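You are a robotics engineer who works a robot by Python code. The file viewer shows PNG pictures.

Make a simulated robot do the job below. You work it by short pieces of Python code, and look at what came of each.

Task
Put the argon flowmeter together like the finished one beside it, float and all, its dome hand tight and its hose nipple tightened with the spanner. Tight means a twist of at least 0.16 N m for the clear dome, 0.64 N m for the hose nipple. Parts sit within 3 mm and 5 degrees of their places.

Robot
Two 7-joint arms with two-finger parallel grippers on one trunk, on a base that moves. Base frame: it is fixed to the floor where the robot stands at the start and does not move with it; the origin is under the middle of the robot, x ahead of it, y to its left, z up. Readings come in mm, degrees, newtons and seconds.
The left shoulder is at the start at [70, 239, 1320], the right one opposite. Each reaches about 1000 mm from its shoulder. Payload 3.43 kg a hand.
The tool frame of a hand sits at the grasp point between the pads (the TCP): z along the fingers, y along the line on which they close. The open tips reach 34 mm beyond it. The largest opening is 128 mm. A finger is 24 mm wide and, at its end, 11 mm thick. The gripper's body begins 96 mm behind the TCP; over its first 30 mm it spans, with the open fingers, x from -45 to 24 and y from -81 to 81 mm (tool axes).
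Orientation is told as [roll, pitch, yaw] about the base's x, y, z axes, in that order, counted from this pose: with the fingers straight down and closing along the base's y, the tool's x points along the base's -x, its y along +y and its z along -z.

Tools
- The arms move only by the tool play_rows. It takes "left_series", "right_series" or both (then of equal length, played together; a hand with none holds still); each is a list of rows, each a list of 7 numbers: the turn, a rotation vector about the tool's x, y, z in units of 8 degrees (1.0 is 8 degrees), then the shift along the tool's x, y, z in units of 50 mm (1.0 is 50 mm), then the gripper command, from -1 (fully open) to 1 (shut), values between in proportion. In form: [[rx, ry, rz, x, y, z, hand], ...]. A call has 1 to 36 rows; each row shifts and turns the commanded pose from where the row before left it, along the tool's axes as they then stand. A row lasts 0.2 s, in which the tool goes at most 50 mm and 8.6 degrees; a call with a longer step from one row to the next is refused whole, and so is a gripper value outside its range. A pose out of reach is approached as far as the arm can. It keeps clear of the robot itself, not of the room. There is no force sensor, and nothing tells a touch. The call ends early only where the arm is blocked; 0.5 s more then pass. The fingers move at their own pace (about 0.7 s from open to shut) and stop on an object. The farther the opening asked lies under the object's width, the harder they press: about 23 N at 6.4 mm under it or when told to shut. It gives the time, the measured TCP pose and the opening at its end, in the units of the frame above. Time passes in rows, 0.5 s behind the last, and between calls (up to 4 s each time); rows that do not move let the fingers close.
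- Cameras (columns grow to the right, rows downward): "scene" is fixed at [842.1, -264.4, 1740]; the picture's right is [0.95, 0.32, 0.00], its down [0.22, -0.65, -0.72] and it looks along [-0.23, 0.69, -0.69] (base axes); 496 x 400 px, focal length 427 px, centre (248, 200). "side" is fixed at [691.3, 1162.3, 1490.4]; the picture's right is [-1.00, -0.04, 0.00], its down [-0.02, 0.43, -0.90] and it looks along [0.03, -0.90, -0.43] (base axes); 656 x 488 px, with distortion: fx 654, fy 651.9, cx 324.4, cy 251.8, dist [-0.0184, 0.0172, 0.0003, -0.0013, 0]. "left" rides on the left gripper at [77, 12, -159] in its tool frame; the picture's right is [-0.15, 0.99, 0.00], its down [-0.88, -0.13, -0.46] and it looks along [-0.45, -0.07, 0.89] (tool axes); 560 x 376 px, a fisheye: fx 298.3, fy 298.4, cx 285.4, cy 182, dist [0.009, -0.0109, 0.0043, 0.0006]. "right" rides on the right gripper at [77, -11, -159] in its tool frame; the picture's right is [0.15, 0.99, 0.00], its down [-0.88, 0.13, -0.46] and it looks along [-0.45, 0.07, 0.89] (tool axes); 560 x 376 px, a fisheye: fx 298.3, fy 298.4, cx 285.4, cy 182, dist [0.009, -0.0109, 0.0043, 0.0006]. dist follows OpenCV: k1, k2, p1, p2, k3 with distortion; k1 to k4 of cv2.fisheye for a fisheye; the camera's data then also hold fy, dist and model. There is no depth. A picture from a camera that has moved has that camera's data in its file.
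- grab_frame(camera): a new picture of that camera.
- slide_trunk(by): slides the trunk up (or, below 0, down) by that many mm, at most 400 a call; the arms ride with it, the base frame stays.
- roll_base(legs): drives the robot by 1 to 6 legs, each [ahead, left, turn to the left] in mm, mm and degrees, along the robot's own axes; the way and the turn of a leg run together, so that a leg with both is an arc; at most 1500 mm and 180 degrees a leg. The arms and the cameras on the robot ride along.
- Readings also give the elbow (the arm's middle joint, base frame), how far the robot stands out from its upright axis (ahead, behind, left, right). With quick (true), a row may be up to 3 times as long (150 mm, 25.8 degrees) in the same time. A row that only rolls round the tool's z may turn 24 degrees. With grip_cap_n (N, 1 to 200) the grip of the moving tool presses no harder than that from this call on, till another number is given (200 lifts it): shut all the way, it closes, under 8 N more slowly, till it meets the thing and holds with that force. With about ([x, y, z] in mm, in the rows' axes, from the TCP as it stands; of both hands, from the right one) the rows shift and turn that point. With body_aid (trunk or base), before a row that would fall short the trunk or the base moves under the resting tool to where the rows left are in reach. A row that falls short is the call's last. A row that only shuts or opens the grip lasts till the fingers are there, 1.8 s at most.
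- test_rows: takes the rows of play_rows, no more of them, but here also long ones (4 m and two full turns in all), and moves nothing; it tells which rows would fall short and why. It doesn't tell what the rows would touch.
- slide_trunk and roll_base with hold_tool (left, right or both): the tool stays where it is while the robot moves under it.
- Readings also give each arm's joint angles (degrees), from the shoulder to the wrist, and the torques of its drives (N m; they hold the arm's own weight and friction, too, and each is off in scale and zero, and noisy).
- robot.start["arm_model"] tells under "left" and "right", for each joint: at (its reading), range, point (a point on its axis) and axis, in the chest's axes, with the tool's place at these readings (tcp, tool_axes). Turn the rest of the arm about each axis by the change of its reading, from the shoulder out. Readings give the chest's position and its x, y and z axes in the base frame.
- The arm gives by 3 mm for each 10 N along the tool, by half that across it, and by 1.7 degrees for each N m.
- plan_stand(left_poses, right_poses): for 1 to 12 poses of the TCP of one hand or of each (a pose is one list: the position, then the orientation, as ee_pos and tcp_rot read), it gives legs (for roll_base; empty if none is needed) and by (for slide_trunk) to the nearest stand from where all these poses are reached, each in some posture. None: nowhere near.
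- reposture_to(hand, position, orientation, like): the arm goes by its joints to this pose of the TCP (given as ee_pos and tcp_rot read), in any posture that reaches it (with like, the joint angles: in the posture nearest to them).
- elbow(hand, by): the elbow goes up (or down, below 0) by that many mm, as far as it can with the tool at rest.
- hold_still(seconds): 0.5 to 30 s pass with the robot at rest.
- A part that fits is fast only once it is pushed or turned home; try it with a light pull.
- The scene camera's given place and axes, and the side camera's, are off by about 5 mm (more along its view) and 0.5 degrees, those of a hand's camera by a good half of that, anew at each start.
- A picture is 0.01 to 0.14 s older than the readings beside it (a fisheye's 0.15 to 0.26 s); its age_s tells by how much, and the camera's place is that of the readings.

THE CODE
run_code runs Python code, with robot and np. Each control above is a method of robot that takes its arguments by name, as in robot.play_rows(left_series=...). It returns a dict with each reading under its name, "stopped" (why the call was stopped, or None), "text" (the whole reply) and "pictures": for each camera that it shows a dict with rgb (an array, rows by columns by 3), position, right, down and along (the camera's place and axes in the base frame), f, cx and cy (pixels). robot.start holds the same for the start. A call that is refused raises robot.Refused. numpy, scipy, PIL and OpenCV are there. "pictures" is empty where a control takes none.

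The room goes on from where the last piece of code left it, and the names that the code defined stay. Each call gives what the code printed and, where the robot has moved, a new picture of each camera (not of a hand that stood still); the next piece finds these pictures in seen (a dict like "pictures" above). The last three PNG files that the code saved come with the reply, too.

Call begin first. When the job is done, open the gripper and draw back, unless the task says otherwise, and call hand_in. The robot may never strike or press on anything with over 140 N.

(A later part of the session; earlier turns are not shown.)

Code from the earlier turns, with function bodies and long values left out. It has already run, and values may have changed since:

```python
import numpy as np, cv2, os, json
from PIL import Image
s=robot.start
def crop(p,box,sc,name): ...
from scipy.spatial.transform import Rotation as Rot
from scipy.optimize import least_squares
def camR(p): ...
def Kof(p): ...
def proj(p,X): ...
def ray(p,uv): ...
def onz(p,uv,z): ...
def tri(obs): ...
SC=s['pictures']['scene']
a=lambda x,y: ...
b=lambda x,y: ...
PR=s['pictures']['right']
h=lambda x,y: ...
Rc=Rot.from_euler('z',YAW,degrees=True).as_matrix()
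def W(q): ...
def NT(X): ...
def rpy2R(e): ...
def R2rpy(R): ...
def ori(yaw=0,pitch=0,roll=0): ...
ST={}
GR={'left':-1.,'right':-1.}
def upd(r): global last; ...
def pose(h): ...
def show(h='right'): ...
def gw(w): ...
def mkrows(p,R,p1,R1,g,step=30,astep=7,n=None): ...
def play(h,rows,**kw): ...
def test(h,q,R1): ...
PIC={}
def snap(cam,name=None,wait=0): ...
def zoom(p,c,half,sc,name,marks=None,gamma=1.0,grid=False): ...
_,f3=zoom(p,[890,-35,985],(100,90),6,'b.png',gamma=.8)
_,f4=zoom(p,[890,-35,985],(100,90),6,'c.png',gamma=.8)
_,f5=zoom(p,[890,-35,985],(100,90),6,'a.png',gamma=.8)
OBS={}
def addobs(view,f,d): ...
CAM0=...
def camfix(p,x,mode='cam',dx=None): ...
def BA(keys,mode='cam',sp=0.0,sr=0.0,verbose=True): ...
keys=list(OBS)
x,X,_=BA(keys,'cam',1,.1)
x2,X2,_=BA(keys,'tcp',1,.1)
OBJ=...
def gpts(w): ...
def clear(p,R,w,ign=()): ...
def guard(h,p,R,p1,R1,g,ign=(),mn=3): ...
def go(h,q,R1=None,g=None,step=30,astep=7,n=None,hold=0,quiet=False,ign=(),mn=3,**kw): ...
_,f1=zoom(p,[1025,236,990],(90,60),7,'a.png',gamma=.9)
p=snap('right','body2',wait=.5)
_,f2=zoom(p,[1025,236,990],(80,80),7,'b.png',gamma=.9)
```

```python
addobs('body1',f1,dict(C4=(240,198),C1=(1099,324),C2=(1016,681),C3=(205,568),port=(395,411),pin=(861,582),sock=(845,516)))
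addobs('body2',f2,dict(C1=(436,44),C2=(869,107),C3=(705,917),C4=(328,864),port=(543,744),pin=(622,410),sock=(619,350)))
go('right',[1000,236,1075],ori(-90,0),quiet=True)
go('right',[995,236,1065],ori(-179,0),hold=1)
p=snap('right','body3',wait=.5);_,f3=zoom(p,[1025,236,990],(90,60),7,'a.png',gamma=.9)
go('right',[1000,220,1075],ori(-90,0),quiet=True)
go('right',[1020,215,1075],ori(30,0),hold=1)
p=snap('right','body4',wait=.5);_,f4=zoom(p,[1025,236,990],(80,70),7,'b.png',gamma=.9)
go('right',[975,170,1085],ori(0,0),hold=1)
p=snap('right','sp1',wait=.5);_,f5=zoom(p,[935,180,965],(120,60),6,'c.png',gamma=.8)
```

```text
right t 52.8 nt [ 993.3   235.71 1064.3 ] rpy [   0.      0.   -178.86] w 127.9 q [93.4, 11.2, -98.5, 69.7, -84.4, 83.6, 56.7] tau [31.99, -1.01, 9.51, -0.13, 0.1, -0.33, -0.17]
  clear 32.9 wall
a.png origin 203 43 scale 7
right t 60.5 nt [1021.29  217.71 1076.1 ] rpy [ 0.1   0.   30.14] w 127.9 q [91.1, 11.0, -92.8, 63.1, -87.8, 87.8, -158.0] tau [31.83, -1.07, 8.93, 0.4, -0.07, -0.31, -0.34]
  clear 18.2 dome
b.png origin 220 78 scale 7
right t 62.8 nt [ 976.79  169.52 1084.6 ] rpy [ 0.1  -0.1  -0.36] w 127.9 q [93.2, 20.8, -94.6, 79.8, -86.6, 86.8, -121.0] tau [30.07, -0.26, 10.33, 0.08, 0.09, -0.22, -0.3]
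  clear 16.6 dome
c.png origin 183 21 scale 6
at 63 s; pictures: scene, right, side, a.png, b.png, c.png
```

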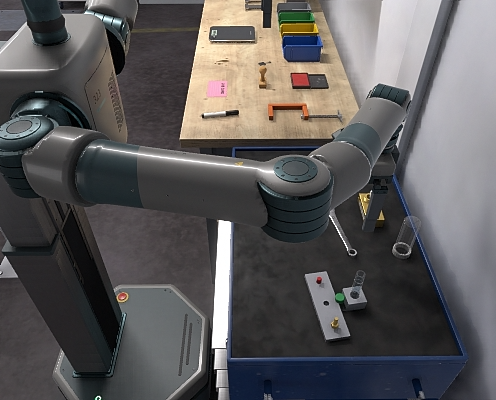

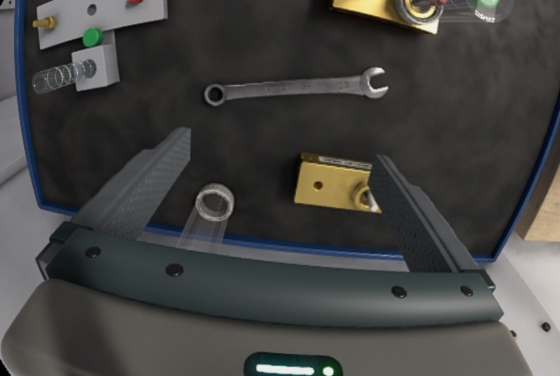

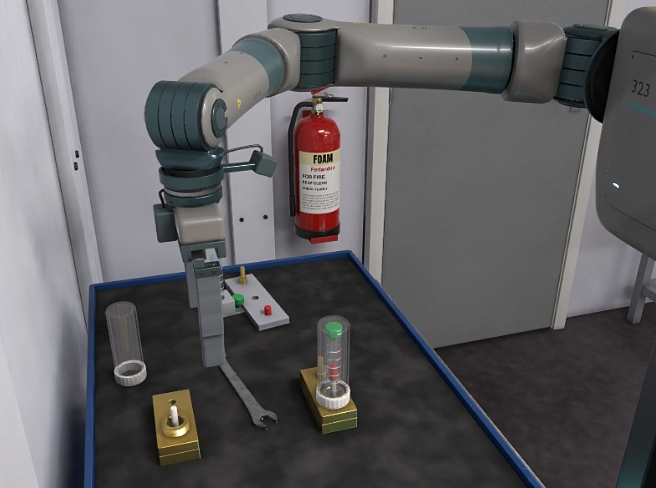

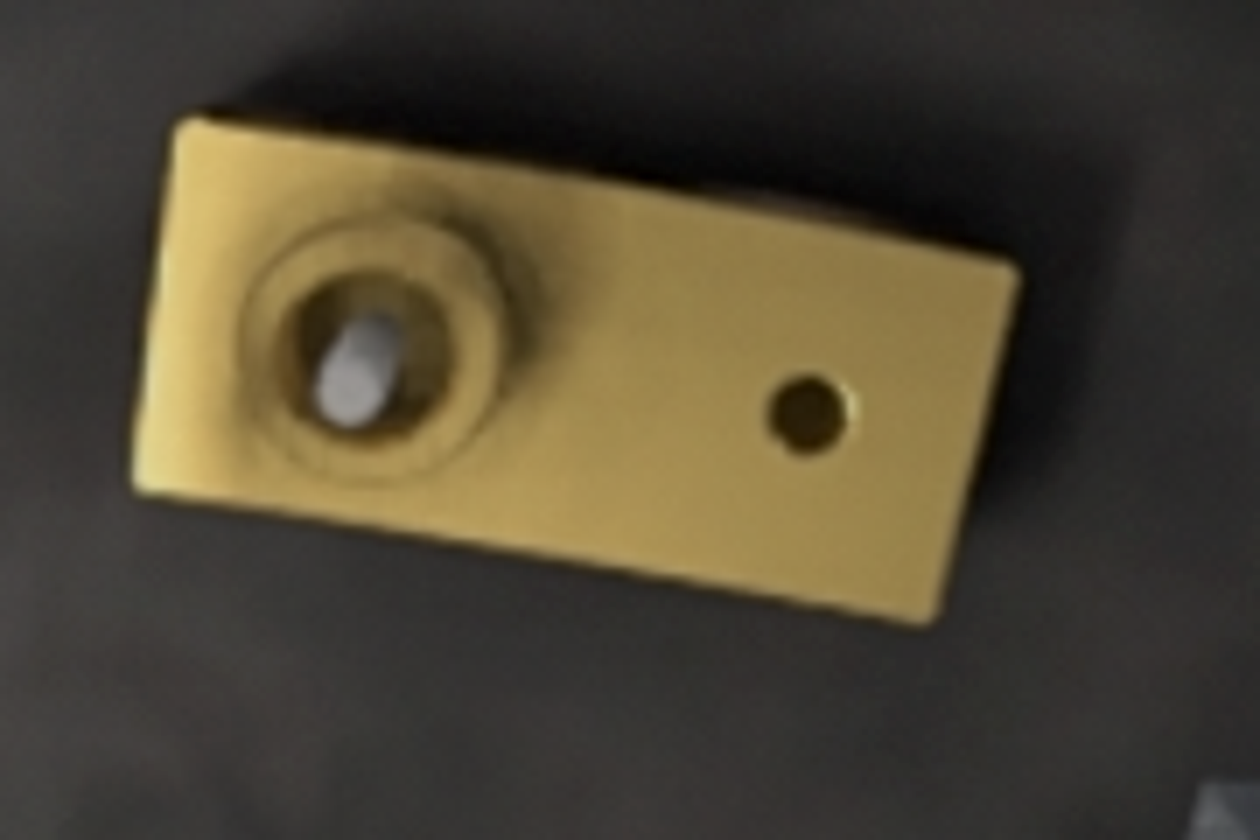

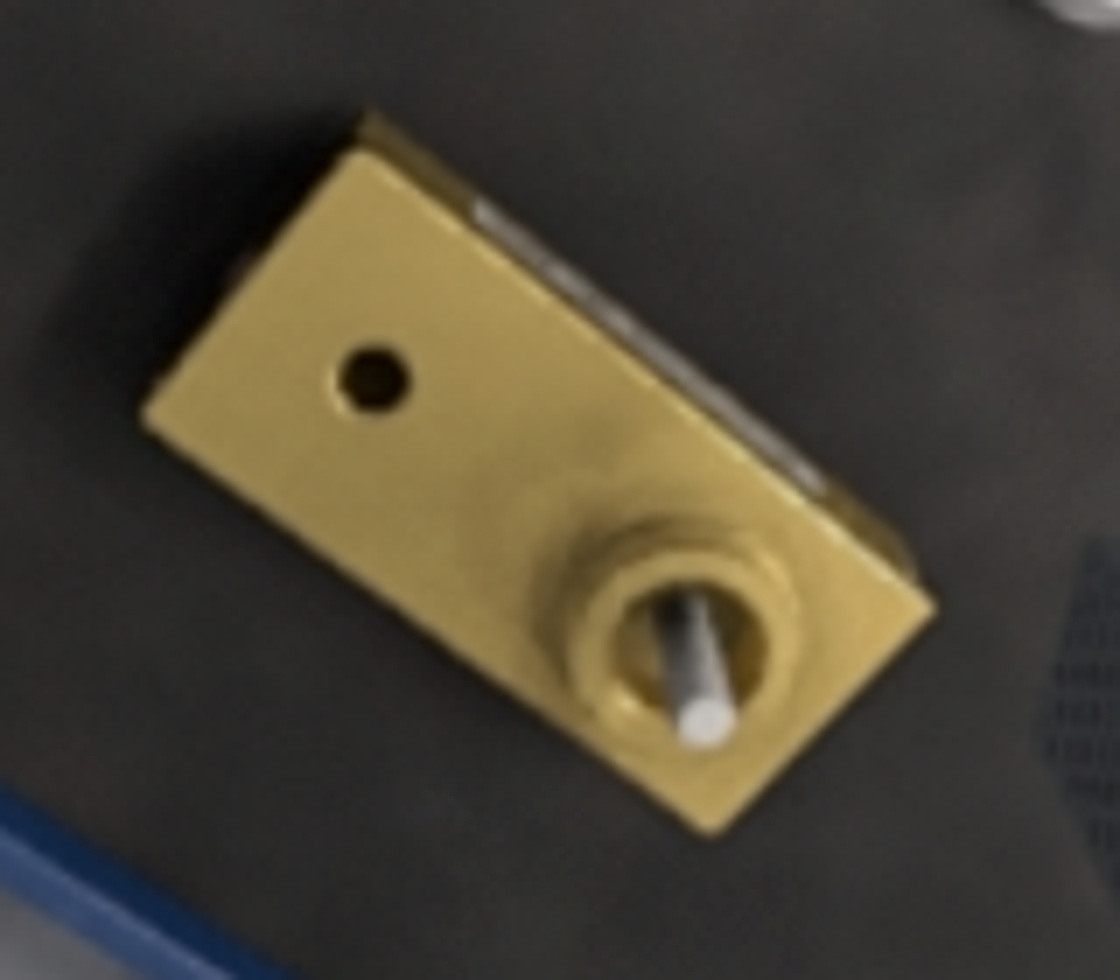

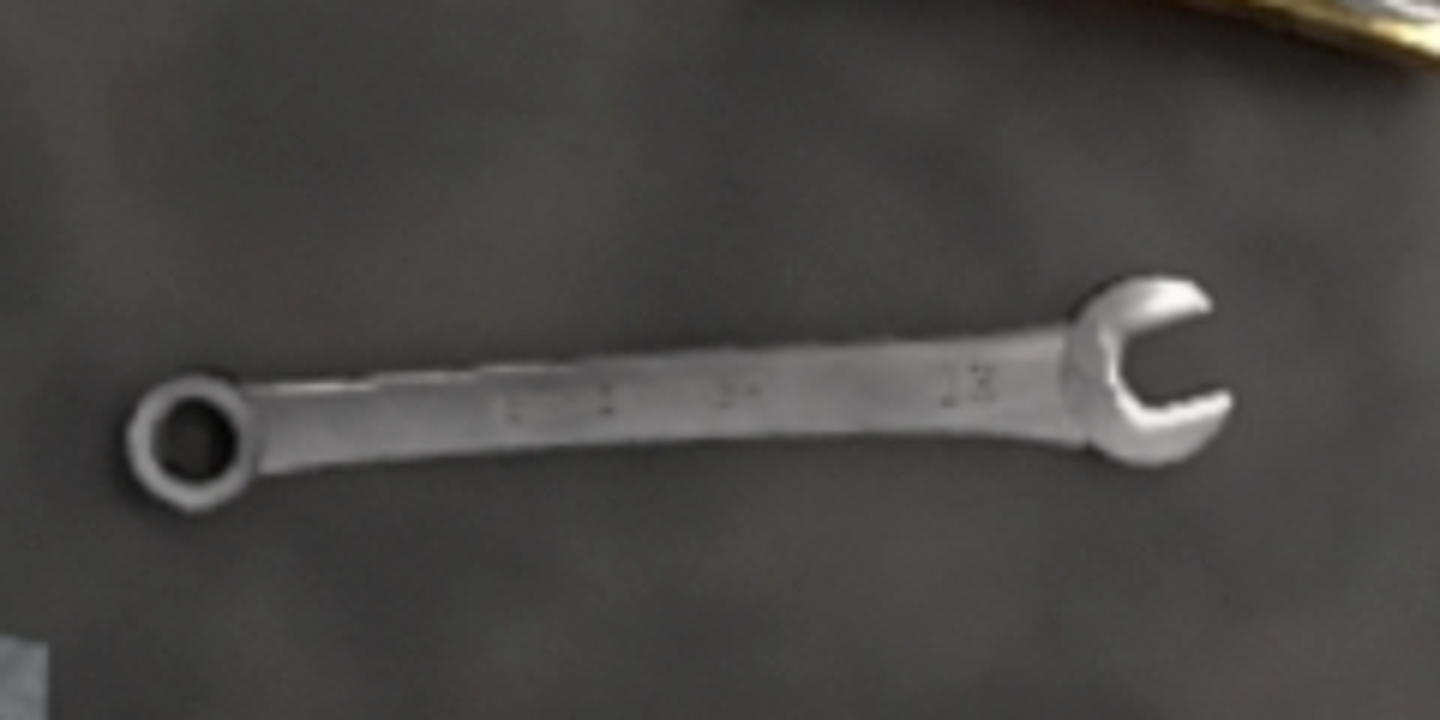

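```python
addobs('body3',f3,dict(C2=(177,114),C3=(1024,260),C4=(936,628),C1=(131,491),port=(809,414),pin=(350,391),sock=(367,361)))
addobs('body4',f4,dict(C4=(357,144),C1=(940,607),C2=(711,840),C3=(137,417),port=(371,381),pin=(707,720),sock=(688,655)))
_cf=camfix
def camfix(p,x,mode='avg',dx=None):
    q=dict(p)
    P,R=p['tcp'];C1=P+R@CAM0['right'][0];R1=R@CAM0['right'][1]
    C2=p['position'];R2=camR(p)
    a={'cam':1,'tcp':0,'avg':.5}[mode]
    C=C1+(C2-C1)*a;Rm=R1@Rot.from_rotvec(a*Rot.from_matrix(R1.T@R2).as_rotvec()).as_matrix()
    C=C+Rm@x[:3];Rm=Rm@Rot.from_rotvec(np.radians(x[3:6])).as_matrix()
    if dx is not None: C=C+dx[:3];Rm=Rot.from_rotvec(np.radians(dx[3:])).as_matrix()@Rm
    q['position']=C;q['right'],q['down'],q['along']=Rm.T
    return q
keys=list(OBS)
for m in('cam','tcp','avg'):
    x,X,D=BA(keys,m,.8,.08)
for k in keys: print(k,X[k])
XC=x
print(np.linalg.norm(X['C1']-X['C2']),np.linalg.norm(X['C3']-X['C4']),np.linalg.norm(X['C1']-X['C4']),np.linalg.norm(X['C3']-X['C2']))
for v in PIC:
    p=PIC[v]
    if 'tcp' in p: P,R=p['tcp']; print(v,R.T@(p['position']-P),NT(p['position']-P-R@CAM0['right'][0]))
```

```text
cam x [2.1  1.48 0.86 0.04 0.16 0.04] rms px [0.13, 0.21, 0.2, 0.21, 0.2, 0.16, 0.26, 0.21, 0.18]
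  body1 [ 0.03 -0.05 -0.48] [-0.    0.02 -0.04]
  body2 [-0.46  0.37  0.25] [0.01 0.   0.01]
  body3 [ 0.21 -0.68  0.16] [-0.02 -0.01  0.01]
  body4 [0.22 0.37 0.07] [ 0.01 -0.01  0.02]
  tray1 [-0.33 -0.02 -0.1 ] [-0.    0.03 -0.05]
  tray2 [ 0.15  0.5  -0.73] [ 0.03  0.   -0.02]
  tray3 [-0.05 -0.23  0.5 ] [-0.   -0.02  0.06]
  tray4 [ 0.   -0.82  0.47] [-0.04 -0.01  0.  ]
  tray5 [ 0.23  0.57 -0.14] [ 0.01 -0.01 -0.01]
tcp x [1.61 0.93 2.05 0.11 0.21 0.01] rms px [0.12, 0.21, 0.2, 0.21, 0.19, 0.16, 0.27, 0.2, 0.19]
  body1 [ 0.01  0.79 -0.75] [ 0.03  0.02 -0.01]
  body2 [-1.37 -0.59  0.48] [-0.03  0.03 -0.01]
  body3 [1.   0.12 0.53] [ 0.01 -0.04  0.01]
  body4 [ 0.36 -0.32 -0.26] [-0.02 -0.01 -0.01]
  tray1 [ 0.18  0.66 -0.72] [0.   0.04 0.  ]
  tray2 [-0.05  0.15  0.4 ] [ 0.02  0.01 -0.01]
  tray3 [-0.18 -0.13  1.25] [ 0.01 -0.03  0.08]
  tray4 [ 0.31 -0.55 -0.24] [-0.01 -0.02 -0.01]
  tray5 [-0.26 -0.13 -0.7 ] [-0.01  0.02 -0.03]
avg x [1.86 1.2  1.47 0.08 0.18 0.02] rms px [0.12, 0.21, 0.2, 0.21, 0.2, 0.16, 0.26, 0.21, 0.18]
  body1 [ 0.02  0.37 -0.61] [ 0.01  0.02 -0.02]
  body2 [-0.91 -0.11  0.37] [-0.01  0.02  0.  ]
  body3 [ 0.6  -0.28  0.34] [-0.01 -0.02  0.01]
  body4 [ 0.29  0.02 -0.1 ] [-0.   -0.01  0.  ]
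  tray1 [-0.07  0.32 -0.4 ] [-0.    0.04 -0.02]
  tray2 [ 0.05  0.33 -0.16] [ 0.03  0.01 -0.02]
  tray3 [-0.12 -0.18  0.88] [ 0.01 -0.03  0.07]
  tray4 [ 0.15 -0.69  0.12] [-0.03 -0.02 -0.  ]
  tray5 [-0.01  0.22 -0.42] [ 0.    0.01 -0.02]
P4 [ 863.15 -116.83  972.72]
P1 [835.76  40.43 972.32]
P3 [ 913.13 -108.75  971.14]
hole [874.15 -33.84 971.38]
flo [864.75  20.06 983.3 ]
gr [902.89 -25.79 981.52]
nip [ 883.69  -87.83 1001.26]
B1 [910.13  -7.24 985.91]
B2 [949.44  -0.18 986.31]
B3 [956.52 -39.93 986.68]
B4 [916.82 -46.88 986.63]
th [933.   -23.22 986.12]
P2 [884.88  49.3  971.76]
C4 [1005.27  192.56  987.86]
C1 [1005.91  288.32  987.37]
C2 [1050.52  288.33  987.31]
C3 [1050.03  191.79  987.23]
port [1027.75  212.17  987.82]
pin [1027.91  262.1  1018.59]
sock [1028.04  262.21 1000.28]
44.6014799369686 44.770127139564245 95.75806303180417 96.54038838658437
fin1 [  76.14  -10.4  -158.18] [ 1.12  0.59 -0.38]
tray1 [  75.92   -8.92 -157.4 ] [ 1.66  2.08 -1.  ]
tray2 [  75.8   -10.67 -160.63] [1.18 0.33 1.64]
tray3 [  75.36  -10.31 -160.11] [0.76 1.62 1.11]
tray4 [  79.64   -9.09 -158.38] [ 1.9   2.49 -1.09]
tray5 [  78.58  -12.17 -158.28] [ 1.55  1.2  -0.72]
tray6 [  78.83  -12.06 -157.55] [-0.76  0.99 -2.24]
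tray7 [  80.15  -10.98 -158.91] [ 0.02  2.82 -1.42]
body1 [  76.35   -9.74 -158.07] [ 0.64  1.26 -0.93]
body2 [  77.16  -11.35 -158.74] [-0.35  0.16 -0.26]
body3 [  79.15  -12.94 -159.3 ] [2.11 1.98 0.3 ]
body4 [  76.41  -11.82 -157.72] [ 0.92 -0.41 -1.28]
sp1 [  76.43  -10.81 -160.05] [0.56 0.19 1.05]
at 63 s; pictures: none, as the robot has not moved
```

```python
def cf(p): return camfix(p,XC,'avg')
def onzc(p,uv,z): return NT(onz(p,uv,z))
def onvert(p,uv,n,t):
    d=NT(ray(p,uv));C=NT(p['position']);s_=((n-C[0])*d[0]+(t-C[1])*d[1])/(d[0]**2+d[1]**2);return C+s_*d
BODY={k:X[k].copy() for k in ['C1','C2','C3','C4','port','pin','sock']}
c=camfix(PIC['body1'],XC,'avg',D['body1'])
print(onvert(c,f1(283,148),*X['C4'][:2]),onvert(c,f1(1068,272),*X['C1'][:2]))
c4=camfix(PIC['body4'],XC,'avg',D['body4']);print(onvert(c4,f4(371,108),*X['C4'][:2]))
c3=camfix(PIC['body3'],XC,'avg',D['body3'])
print('port d',np.linalg.norm(onzc(c3,f3(770,414),987)-onzc(c3,f3(845,414),987)),'chamfer',np.linalg.norm(onzc(c3,f3(763,414),987)-onzc(c3,f3(858,414),987)))
print('sock d',np.linalg.norm(onzc(c3,f3(276,361),1000)-onzc(c3,f3(458,361),1000)),'boss',np.linalg.norm(onzc(c3,f3(236,361),1000)-onzc(c3,f3(505,361),1000)))
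print('pin d',np.linalg.norm(onzc(c3,f3(316,391),1018)-onzc(c3,f3(385,391),1018)))
p=PIC['sp1'];c=cf(p);P,R=p['tcp']
tp=[NT(P+R@np.array([x,y,34])) for x in(-12,12) for y in(-64,64)]
A1,_=zoom(c,(185,150),(30,40),8,None,marks=tp,gamma=.7);A2,_=zoom(c,(380,175),(30,40),8,None,marks=tp,gamma=.7)
Image.fromarray(np.hstack([A1,A2])).save('a.png')
test('left',[1028,360,1060],ori(90,60))
print(robot.plan_stand(left_poses=[[*W([1028,275,992]),*R2rpy(ori(90,60))]],right_poses=[[*W([1028,212,1030]),*R2rpy(ori(0,0))]])['text'])
```

```text
[1005.48  192.9   960.7 ] [1005.44  288.76  966.16]
[1005.    193.11  963.07]
port d 8.639310641788049 chamfer 10.947006010084255
sock d 19.62228219623759 boss 29.013318284991755
pin d 6.873373809686278
left hand would fall short: row 10, 11, 12, 13, 14 (row 10: joint 1, 5 at its end (1 is at the shoulder); short by 27.0 mm and 5.0 degrees; another posture of the arm reaches the last pose; with body_aid the robot looks for a place from which the rows are in reach)
legs: [[0.0, 75.0, 0.0]]
by: -100.0
at 63 s; pictures: scene, side, a.png
```

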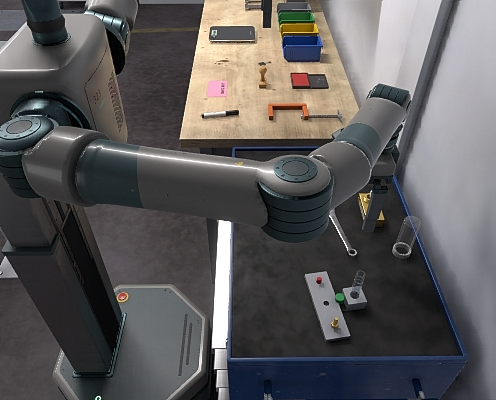

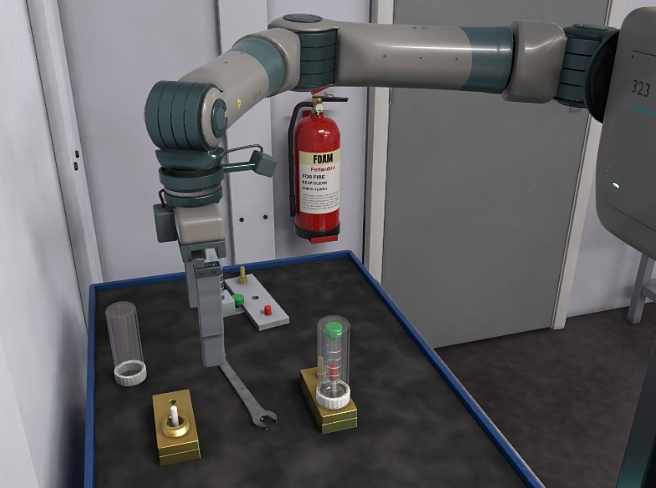

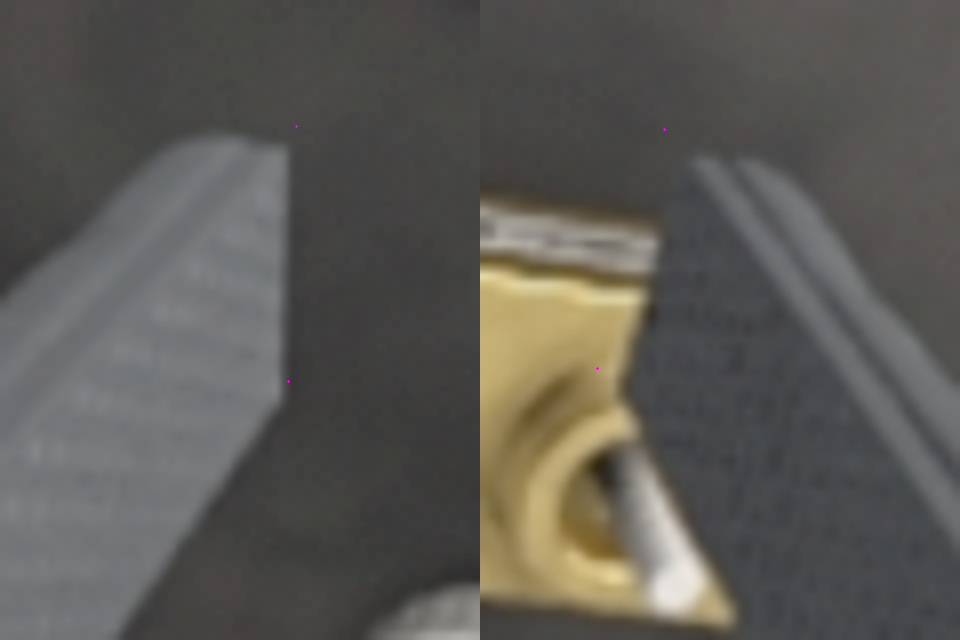

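```python
AM=s['arm_model']
def fk(h,q,full=False):
    m=AM[h];Rm=np.eye(3);tv=np.zeros(3);pts=[];axs=[]
    for i in range(7):
        a=np.array(m['axis'][i]);a=a/np.linalg.norm(a);pt=np.array(m['point'][i])
        pts.append(Rm@pt+tv);axs.append(Rm@a)
        Ri=Rot.from_rotvec(a*np.radians(q[i]-m['at'][i])).as_matrix()
        tv=Rm@(pt-Ri@pt)+tv;Rm=Rm@Ri
    C=np.array(ST['chest position']);A=np.array(ST['chest axes']).T
    P=A@(Rm@np.array(m['tcp'])+tv)+C;Rt=A@Rm@np.array(m['tool_axes']).T
    if full: return P,Rt,np.array(pts)@A.T+C,np.array(axs)@A.T
    return P,Rt
for hh in('left','right'):
    P,R=fk(hh,ST[hh+'_joint angles']);P2,R2=pose(hh);print(P-P2,np.degrees(Rot.from_matrix(R@R2.T).as_rotvec()))
def ik(h,q,R1,q0,dz=0):
    rg=np.array(AM[h]['range']);T=W(q)-[0,0,dz]
    def f(x):
        P,R=fk(h,x);return np.r_[P-T,np.degrees(Rot.from_matrix(R@R1.T).as_rotvec())*3,(x-q0)*1e-3]
    o=least_squares(f,np.clip(q0,rg[:,0]+1,rg[:,1]-1),bounds=(rg[:,0],rg[:,1]))
    return o.x,np.linalg.norm(o.fun[:6])
rng=np.random.default_rng(0);rg=np.array(AM['left']['range'])
sol=[]
for i in range(40):
    q,e=ik('left',[1028,275,992],ori(90,60),rng.uniform(rg[:,0],rg[:,1]))
    if e<.5:
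        _,_,pts,_=fk('left',q,True);sol.append((np.min(np.minimum(q-rg[:,0],rg[:,1]-q)),q,NT(pts[3])))
for m,q,el in sorted(sol,key=lambda a:-a[0])[:25]: print(round(m),q.round(),el.round())
```

```text
[-3.25 -3.93  3.81] [ 0.25 -0.1   0.21]
[-3.06 -3.66  3.14] [ 0.14 -0.03  0.07]
47 [ 76.  24. -99.  58. -27.  50. -90.] [ 751.  640. 1219.]
47 [ 69.  24. -81.  58. -46.  55. -81.] [ 738.  639. 1177.]
47 [ 69.  24. -81.  58. -47.  56. -81.] [ 738.  639. 1176.]
46 [ 66.  23. -74.  58. -53.  58. -79.] [ 733.  636. 1162.]
46 [ 65.  23. -72.  58. -55.  59. -78.] [ 732.  635. 1157.]
46 [ 65.  23. -72.  58. -55.  59. -78.] [ 731.  635. 1156.]
43 [ 59.  20. -56.  58. -70.  66. -73.] [ 720.  618. 1121.]
40 [ 55.  17. -45.  58. 100. -72. 108.] [ 712.  600. 1099.]
38 [ 53.  15. -38.  58.  94. -76. 109.] [ 708.  586. 1086.]
33 [ 68.  24. -79.  58. 131. -56. 100.] [ 736.  639. 1172.]
27 [  48.    6.  -16.   58. -106.   88.  -73.] [ 698.  531. 1058.]
25 [  48.    5.  -13.   58. -108.   90.  -73.] [ 697.  524. 1056.]
24 [  48.    4.  -11.   58. -110.   91.  -73.] [ 697.  517. 1055.]
20 [ 47.  -0.  -3.  58.  62. -95. 105.] [ 695.  493. 1052.]
19 [  47.   -0.   -2.   58. -118.   96.  -76.] [ 695.  492. 1052.]
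18 [  88.   19. -129.   58.   10.   48. -110.] [ 771.  611. 1286.]
17 [ 47.  -2.   1.  58.  58. -98. 103.] [ 695.  481. 1052.]
7 [  92.   16. -140.   58.   24.   50. -117.] [ 777.  591. 1307.]
5 [  52.  -16.   34.   58.   25. -110.   89.] [ 702.  393. 1083.]
4 [  91.   17. -136.   58. -160.  -49.   65.] [ 775.  598. 1301.]
0 [  94.  -16.  147.   58.  101.   86. -137.] [ 776.  396. 1319.]
0 [ 94. -16. 147.  58. -79. -86.  43.] [ 776.  396. 1319.]
at 63 s; pictures: none, as the robot has not moved
```

```python
q0=np.array(ST['left_joint angles'])
for tgt in ([900,480,1230],[850,520,1250]):
    q1,e=ik('left',tgt,ori(90,60),np.array([68,24,-79,58,131,-56,100.]));print(q1,e)
    for u in np.linspace(0,1,9):
        P,R,pts,_=fk('left',q0+(q1-q0)*u,True);print(NT(P).round(),NT(pts[5]).round(),NT(pts[3]).round())
```

```text
[ 81.63  58.46 -73.04  93.84 137.27 -66.69 117.87] 1.9722674864264405e-05
[ 769.  785. 1290.] [ 768.  785. 1526.] [ 442.  872. 1511.]
[ 749.  813. 1267.] [ 732.  852. 1499.] [ 399.  897. 1468.]
[ 745.  817. 1236.] [ 712.  896. 1455.] [ 376.  915. 1415.]
[ 759.  798. 1205.] [ 712.  915. 1404.] [ 377.  924. 1360.]
[ 786.  757. 1182.] [ 734.  908. 1357.] [ 400.  924. 1310.]
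[ 821.  700. 1175.] [ 773.  877. 1324.] [ 441.  916. 1274.]
[ 855.  631. 1182.] [ 820.  825. 1311.] [ 495.  900. 1257.]
[ 883.  555. 1203.] [ 865.  758. 1321.] [ 553.  876. 1263.]
[ 900.  480. 1230.] [ 900.  684. 1348.] [ 608.  845. 1292.]
[ 81.46  66.62 -70.72 100.46 139.73 -68.78 118.53] 2.11294967050837e-05
[ 769.  785. 1290.] [ 768.  785. 1526.] [ 442.  872. 1511.]
[ 747.  807. 1273.] [ 732.  843. 1505.] [ 399.  895. 1476.]
[ 739.  809. 1248.] [ 709.  883. 1470.] [ 374.  911. 1430.]
[ 745.  791. 1223.] [ 703.  902. 1428.] [ 369.  922. 1381.]
[ 763.  757. 1206.] [ 716.  900. 1388.] [ 383.  925. 1336.]
[ 789.  708. 1200.] [ 744.  877. 1358.] [ 414.  922. 1301.]
[ 815.  648. 1207.] [ 781.  838. 1344.] [ 457.  913. 1282.]
[ 837.  584. 1225.] [ 819.  785. 1348.] [ 507.  898. 1281.]
[ 850.  520. 1250.] [ 850.  724. 1368.] [ 556.  878. 1300.]
at 63 s; pictures: none, as the robot has not moved
```

```python
go('right',[930,60,1140],ori(0,0))
r=upd(robot.reposture_to(hand='left',position=W([850,520,1250]).tolist(),orientation=R2rpy(ori(90,60)).tolist(),like=q1.tolist()))
show('left')
test('left',[1028,350,1050],ori(90,60))
```

```text
right t 65.4 nt [ 930.67   59.41 1140.7 ] rpy [ 0.1  -0.2   0.14] w 127.9 q [97.7, 36.5, -92.3, 94.6, -83.9, 91.4, -122.3] tau [27.91, -1.48, 10.3, -1.14, 0.05, -0.1, -0.35]
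  clear 37.3 tube
left t 71.3 nt [ 849.1   519.87 1249.5 ] rpy [ 0.2  60.   90.14] w 128.3 q [79.6, 66.8, -67.6, 101.5, 138.8, -69.1, 120.1] tau [19.75, 5.15, 10.56, 1.26, 0.36, 0.46, 0.08]
every row is in reach
at 71 s; pictures: scene, right, left, side
```

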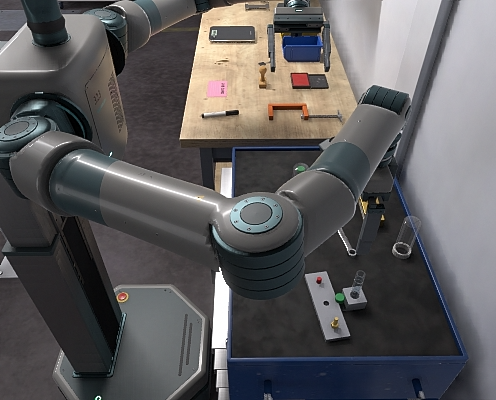

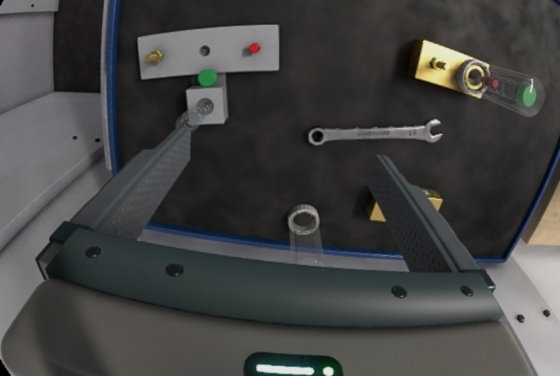

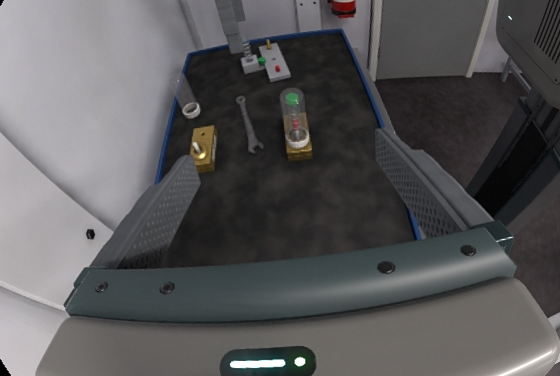

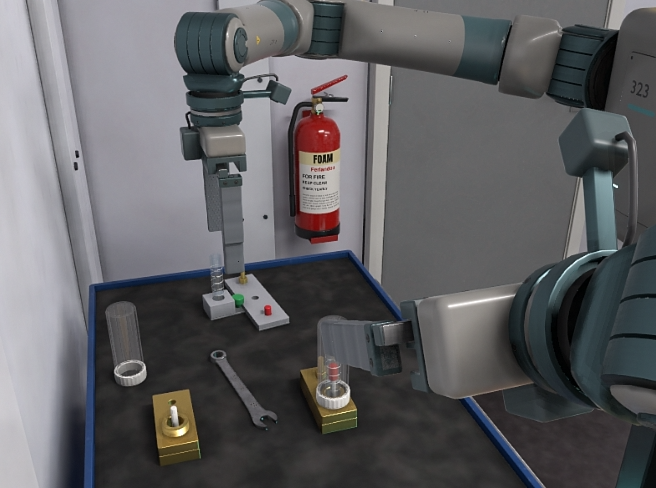

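```python
print(NT(tri([(SC,(393.3,103)),(PR,(543.5,320))])[0]),tri([(SC,(393.3,103)),(PR,(543.5,320))])[1],NT(tri([(SC,(400.5,118)),(PR,(525,328.5))])[0]))
go('left',[960,400,1130],ori(90,60),g=gw(90))
go('left',[1028,345,1034],ori(90,60),hold=1,step=20)
print(NT(ST['left_elbow']))
p=snap('left','L1',wait=.5);_,f1=zoom(p,[1028,245,985],(70,70),7,'a.png',gamma=.9,marks=list(BODY.values()))
```

```text
[1132.93  537.6  1100.51] [array([-0. , -0.5]), array([-0.3, -0.2])] [1132.41  459.42 1100.07]
left t 73.4 nt [ 960.74  400.09 1129.8 ] rpy [ 0.4  60.1  90.24] w 90.0 q [72.3, 45.6, -71.9, 84.9, 129.7, -60.9, 114.1] tau [26.33, 6.11, 9.29, 2.77, 0.28, 0.35, 0.02]
  clear 93.8 wall
left t 76.1 nt [1029.07  343.88 1036.1 ] rpy [-0.5  59.8  89.94] w 90.0 q [68.7, 31.2, -73.5, 63.7, 128.9, -61.5, 103.0] tau [31.02, 4.86, 8.78, 2.44, 0.41, 0.08, 0.08]
  clear 26.0 wall
[ 716.56  692.28 1188.1 ]
a.png origin 218 47 scale 7
at 77 s; pictures: scene, left, side, a.png
```

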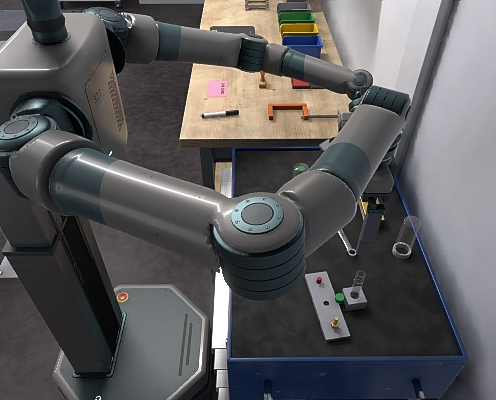

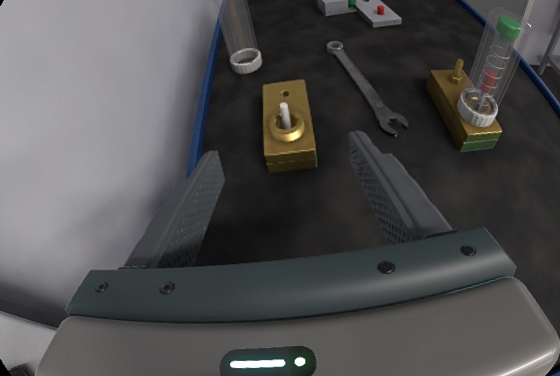

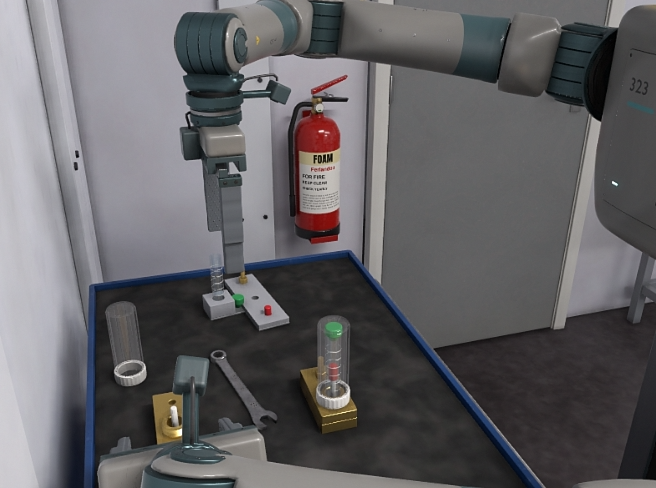

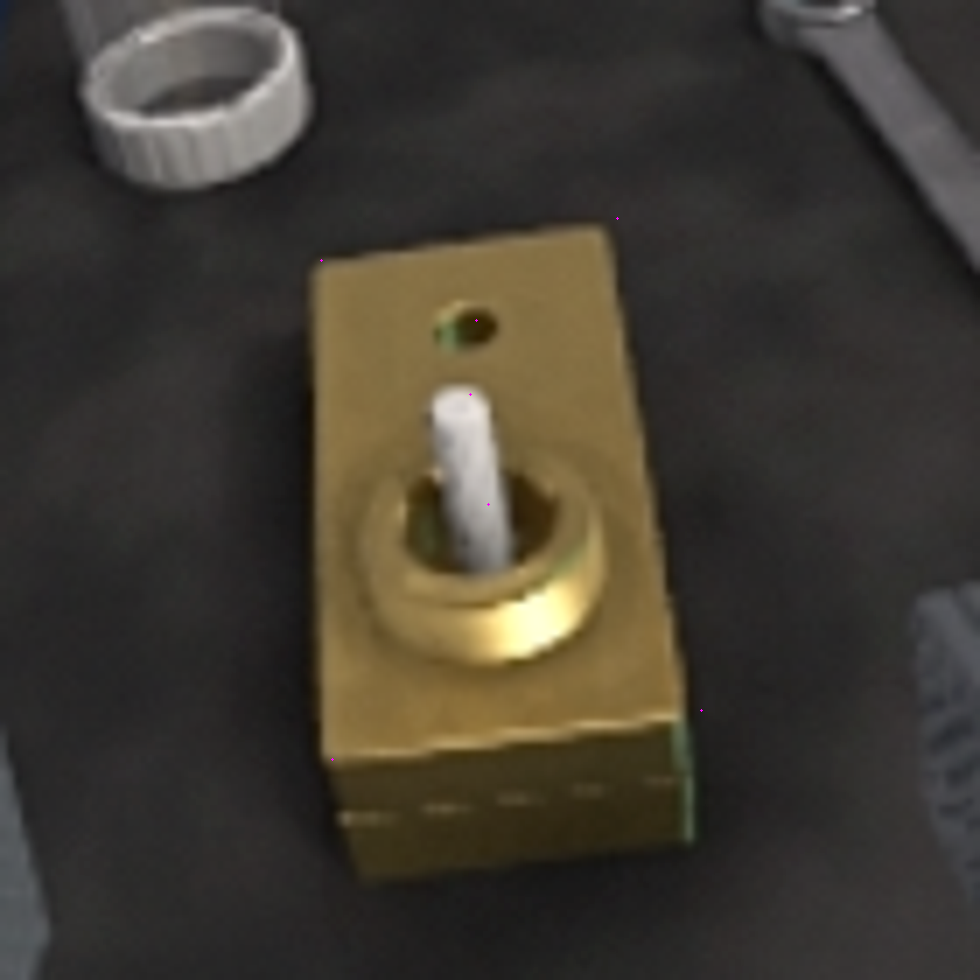

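```python
L1=PIC['L1']
for top,bot,k in[((681,716),(690,842),'C1'),((328,762),(362,884),'C2')]:
    T=onzc(L1,f1(*top),987.4);print(T,onvert(L1,f1(*bot),T[0],T[1]))
OBJ['body']=('b',1028,240,22.5,48,987.5);OBJ['pin']=('c',1028,262,4,1019);OBJ['boss']=('c',1028,262,15,1000);OBJ['mat']=('b',897,172,230,335,961)
go('left',[1028,295,1006],ori(90,60),g=gw(70),hold=1,step=15)
p=snap('left','L2',wait=.5)
```

```text
[1008.4   288.91  987.4 ] [1008.53  288.91  961.28]
[1051.03  288.76  987.4 ] [1051.48  288.86  961.33]
left t 78.4 nt [1028.25  295.57 1004.6 ] rpy [-0.1  60.3  89.64] w 70.0 q [67.1, 26.4, -74.9, 61.3, 128.5, -58.3, 101.9] tau [30.59, 2.61, 9.23, 2.88, 0.53, 0.06, -0.04]
  clear 12.1 body
at 79 s; pictures: scene, left, side
```

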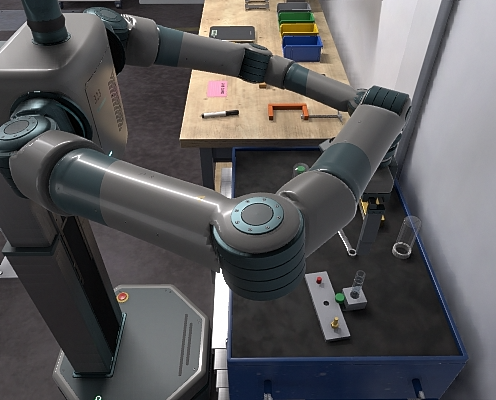

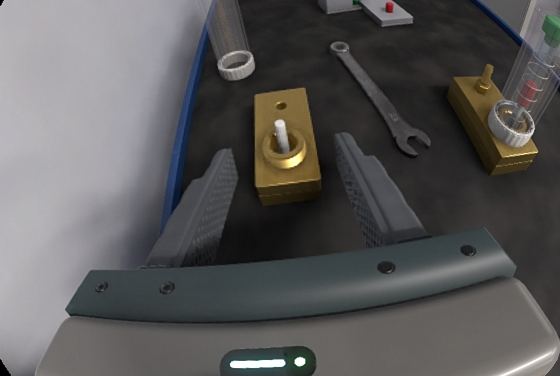

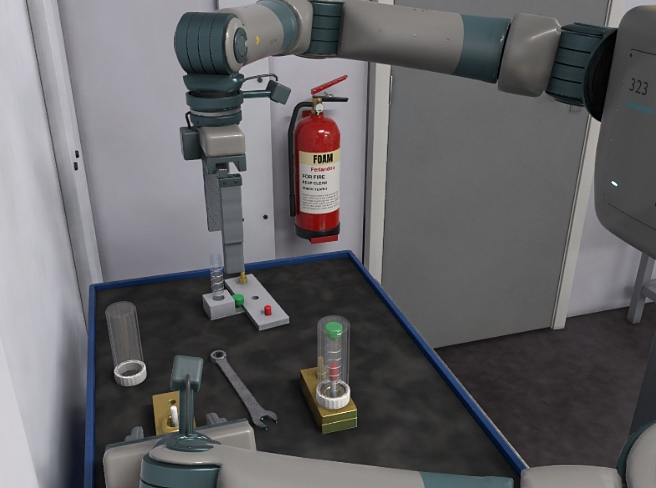

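```python
def grip(h,w,hold=1,**kw):
    g=gw(w) if w is not None else 1.0
    return play(h,[[0,0,0,0,0,0,g]]*(1+hold),**kw)
go('left',[1028.6,272,992.5],ori(90,60),hold=1,step=8,mn=2)
grip('left',54)
p=snap('left','L3',wait=.5);show('left');A1,_=zoom(p,[1028,255,985],(70,70),5,None,gamma=.8)
grip('left',None,grip_cap_n=8);grip('left',None,grip_cap_n=200)
p=snap('left','L4',wait=.5);show('left');A2,fL=zoom(p,[1028,255,985],(70,70),5,None,gamma=.8)
Image.fromarray(np.hstack([A1,A2])).save('a.png')
```

```text
left t 80.3 nt [1026.78  272.    992.9 ] rpy [ 0.2  59.9  90.24] w 70.0 q [66.5, 24.0, -75.3, 60.6, 127.1, -56.4, 102.9] tau [30.98, 3.36, 8.41, 3.39, 0.37, 0.21, 0.08]
  clear 4.1 mat
left t 81.5 nt [1027.21  271.74  992.7 ] rpy [ 0.3  59.9  90.34] w 54.1 q [66.5, 23.9, -75.3, 60.4, 127.2, -56.5, 102.8] tau [31.76, 2.4, 8.69, 3.13, 0.34, 0.14, 0.04]
left t 83.9 nt [1028.53  272.76  992.6 ] rpy [ 0.1  59.9  89.84] w 44.1 q [66.4, 23.9, -75.2, 60.2, 127.1, -56.8, 102.5] tau [33.1, 2.55, 11.21, 3.49, 0.93, 0.53, 0.01]
at 84 s; pictures: scene, left, side, a.png
```

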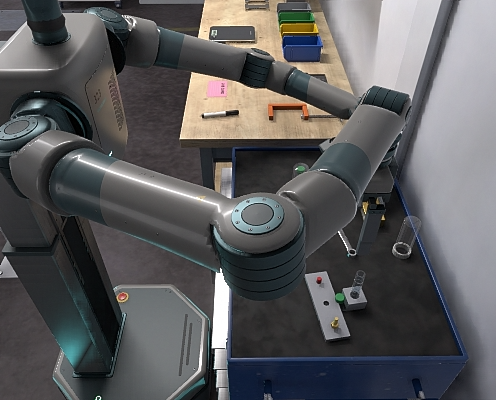

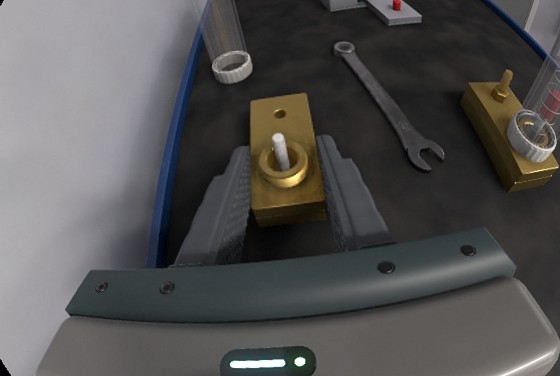

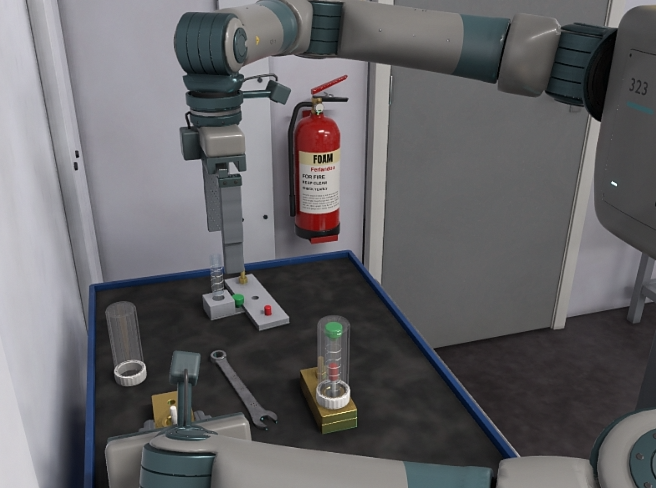

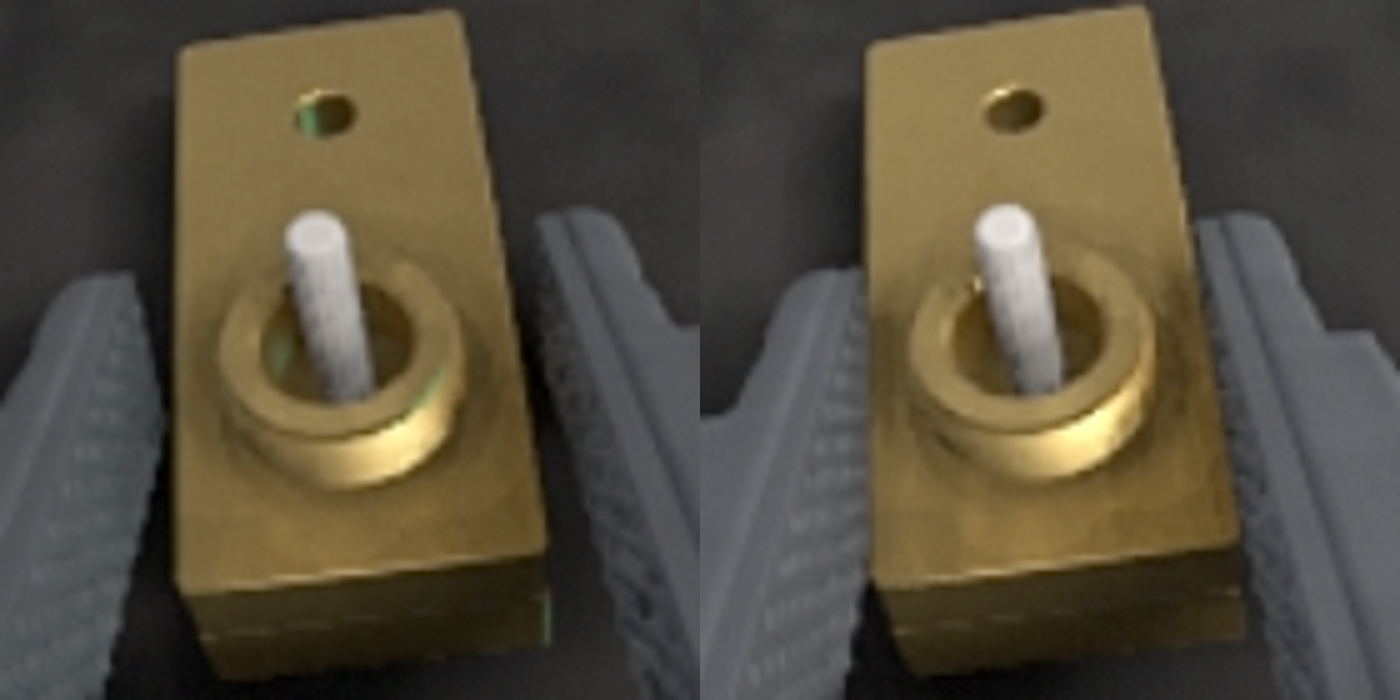

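```python
go('right',[900,110,1110],ori(0,0),quiet=True)
ims=[];FF={}
for w in(60,24,8):
    grip('right',w);p=snap('right','fw%d'%w,wait=.5);print(ST['right_grip_width'])
    A,FF[w]=zoom(p,(282,160),(60,30),10,None,gamma=.7);ims.append(A)
Image.fromarray(np.vstack(ims[:2])).save('a.png');Image.fromarray(ims[2]).save('b.png')
```

```text
60.1
23.7
7.9
at 90 s; pictures: scene, right, side, a.png, b.png
```

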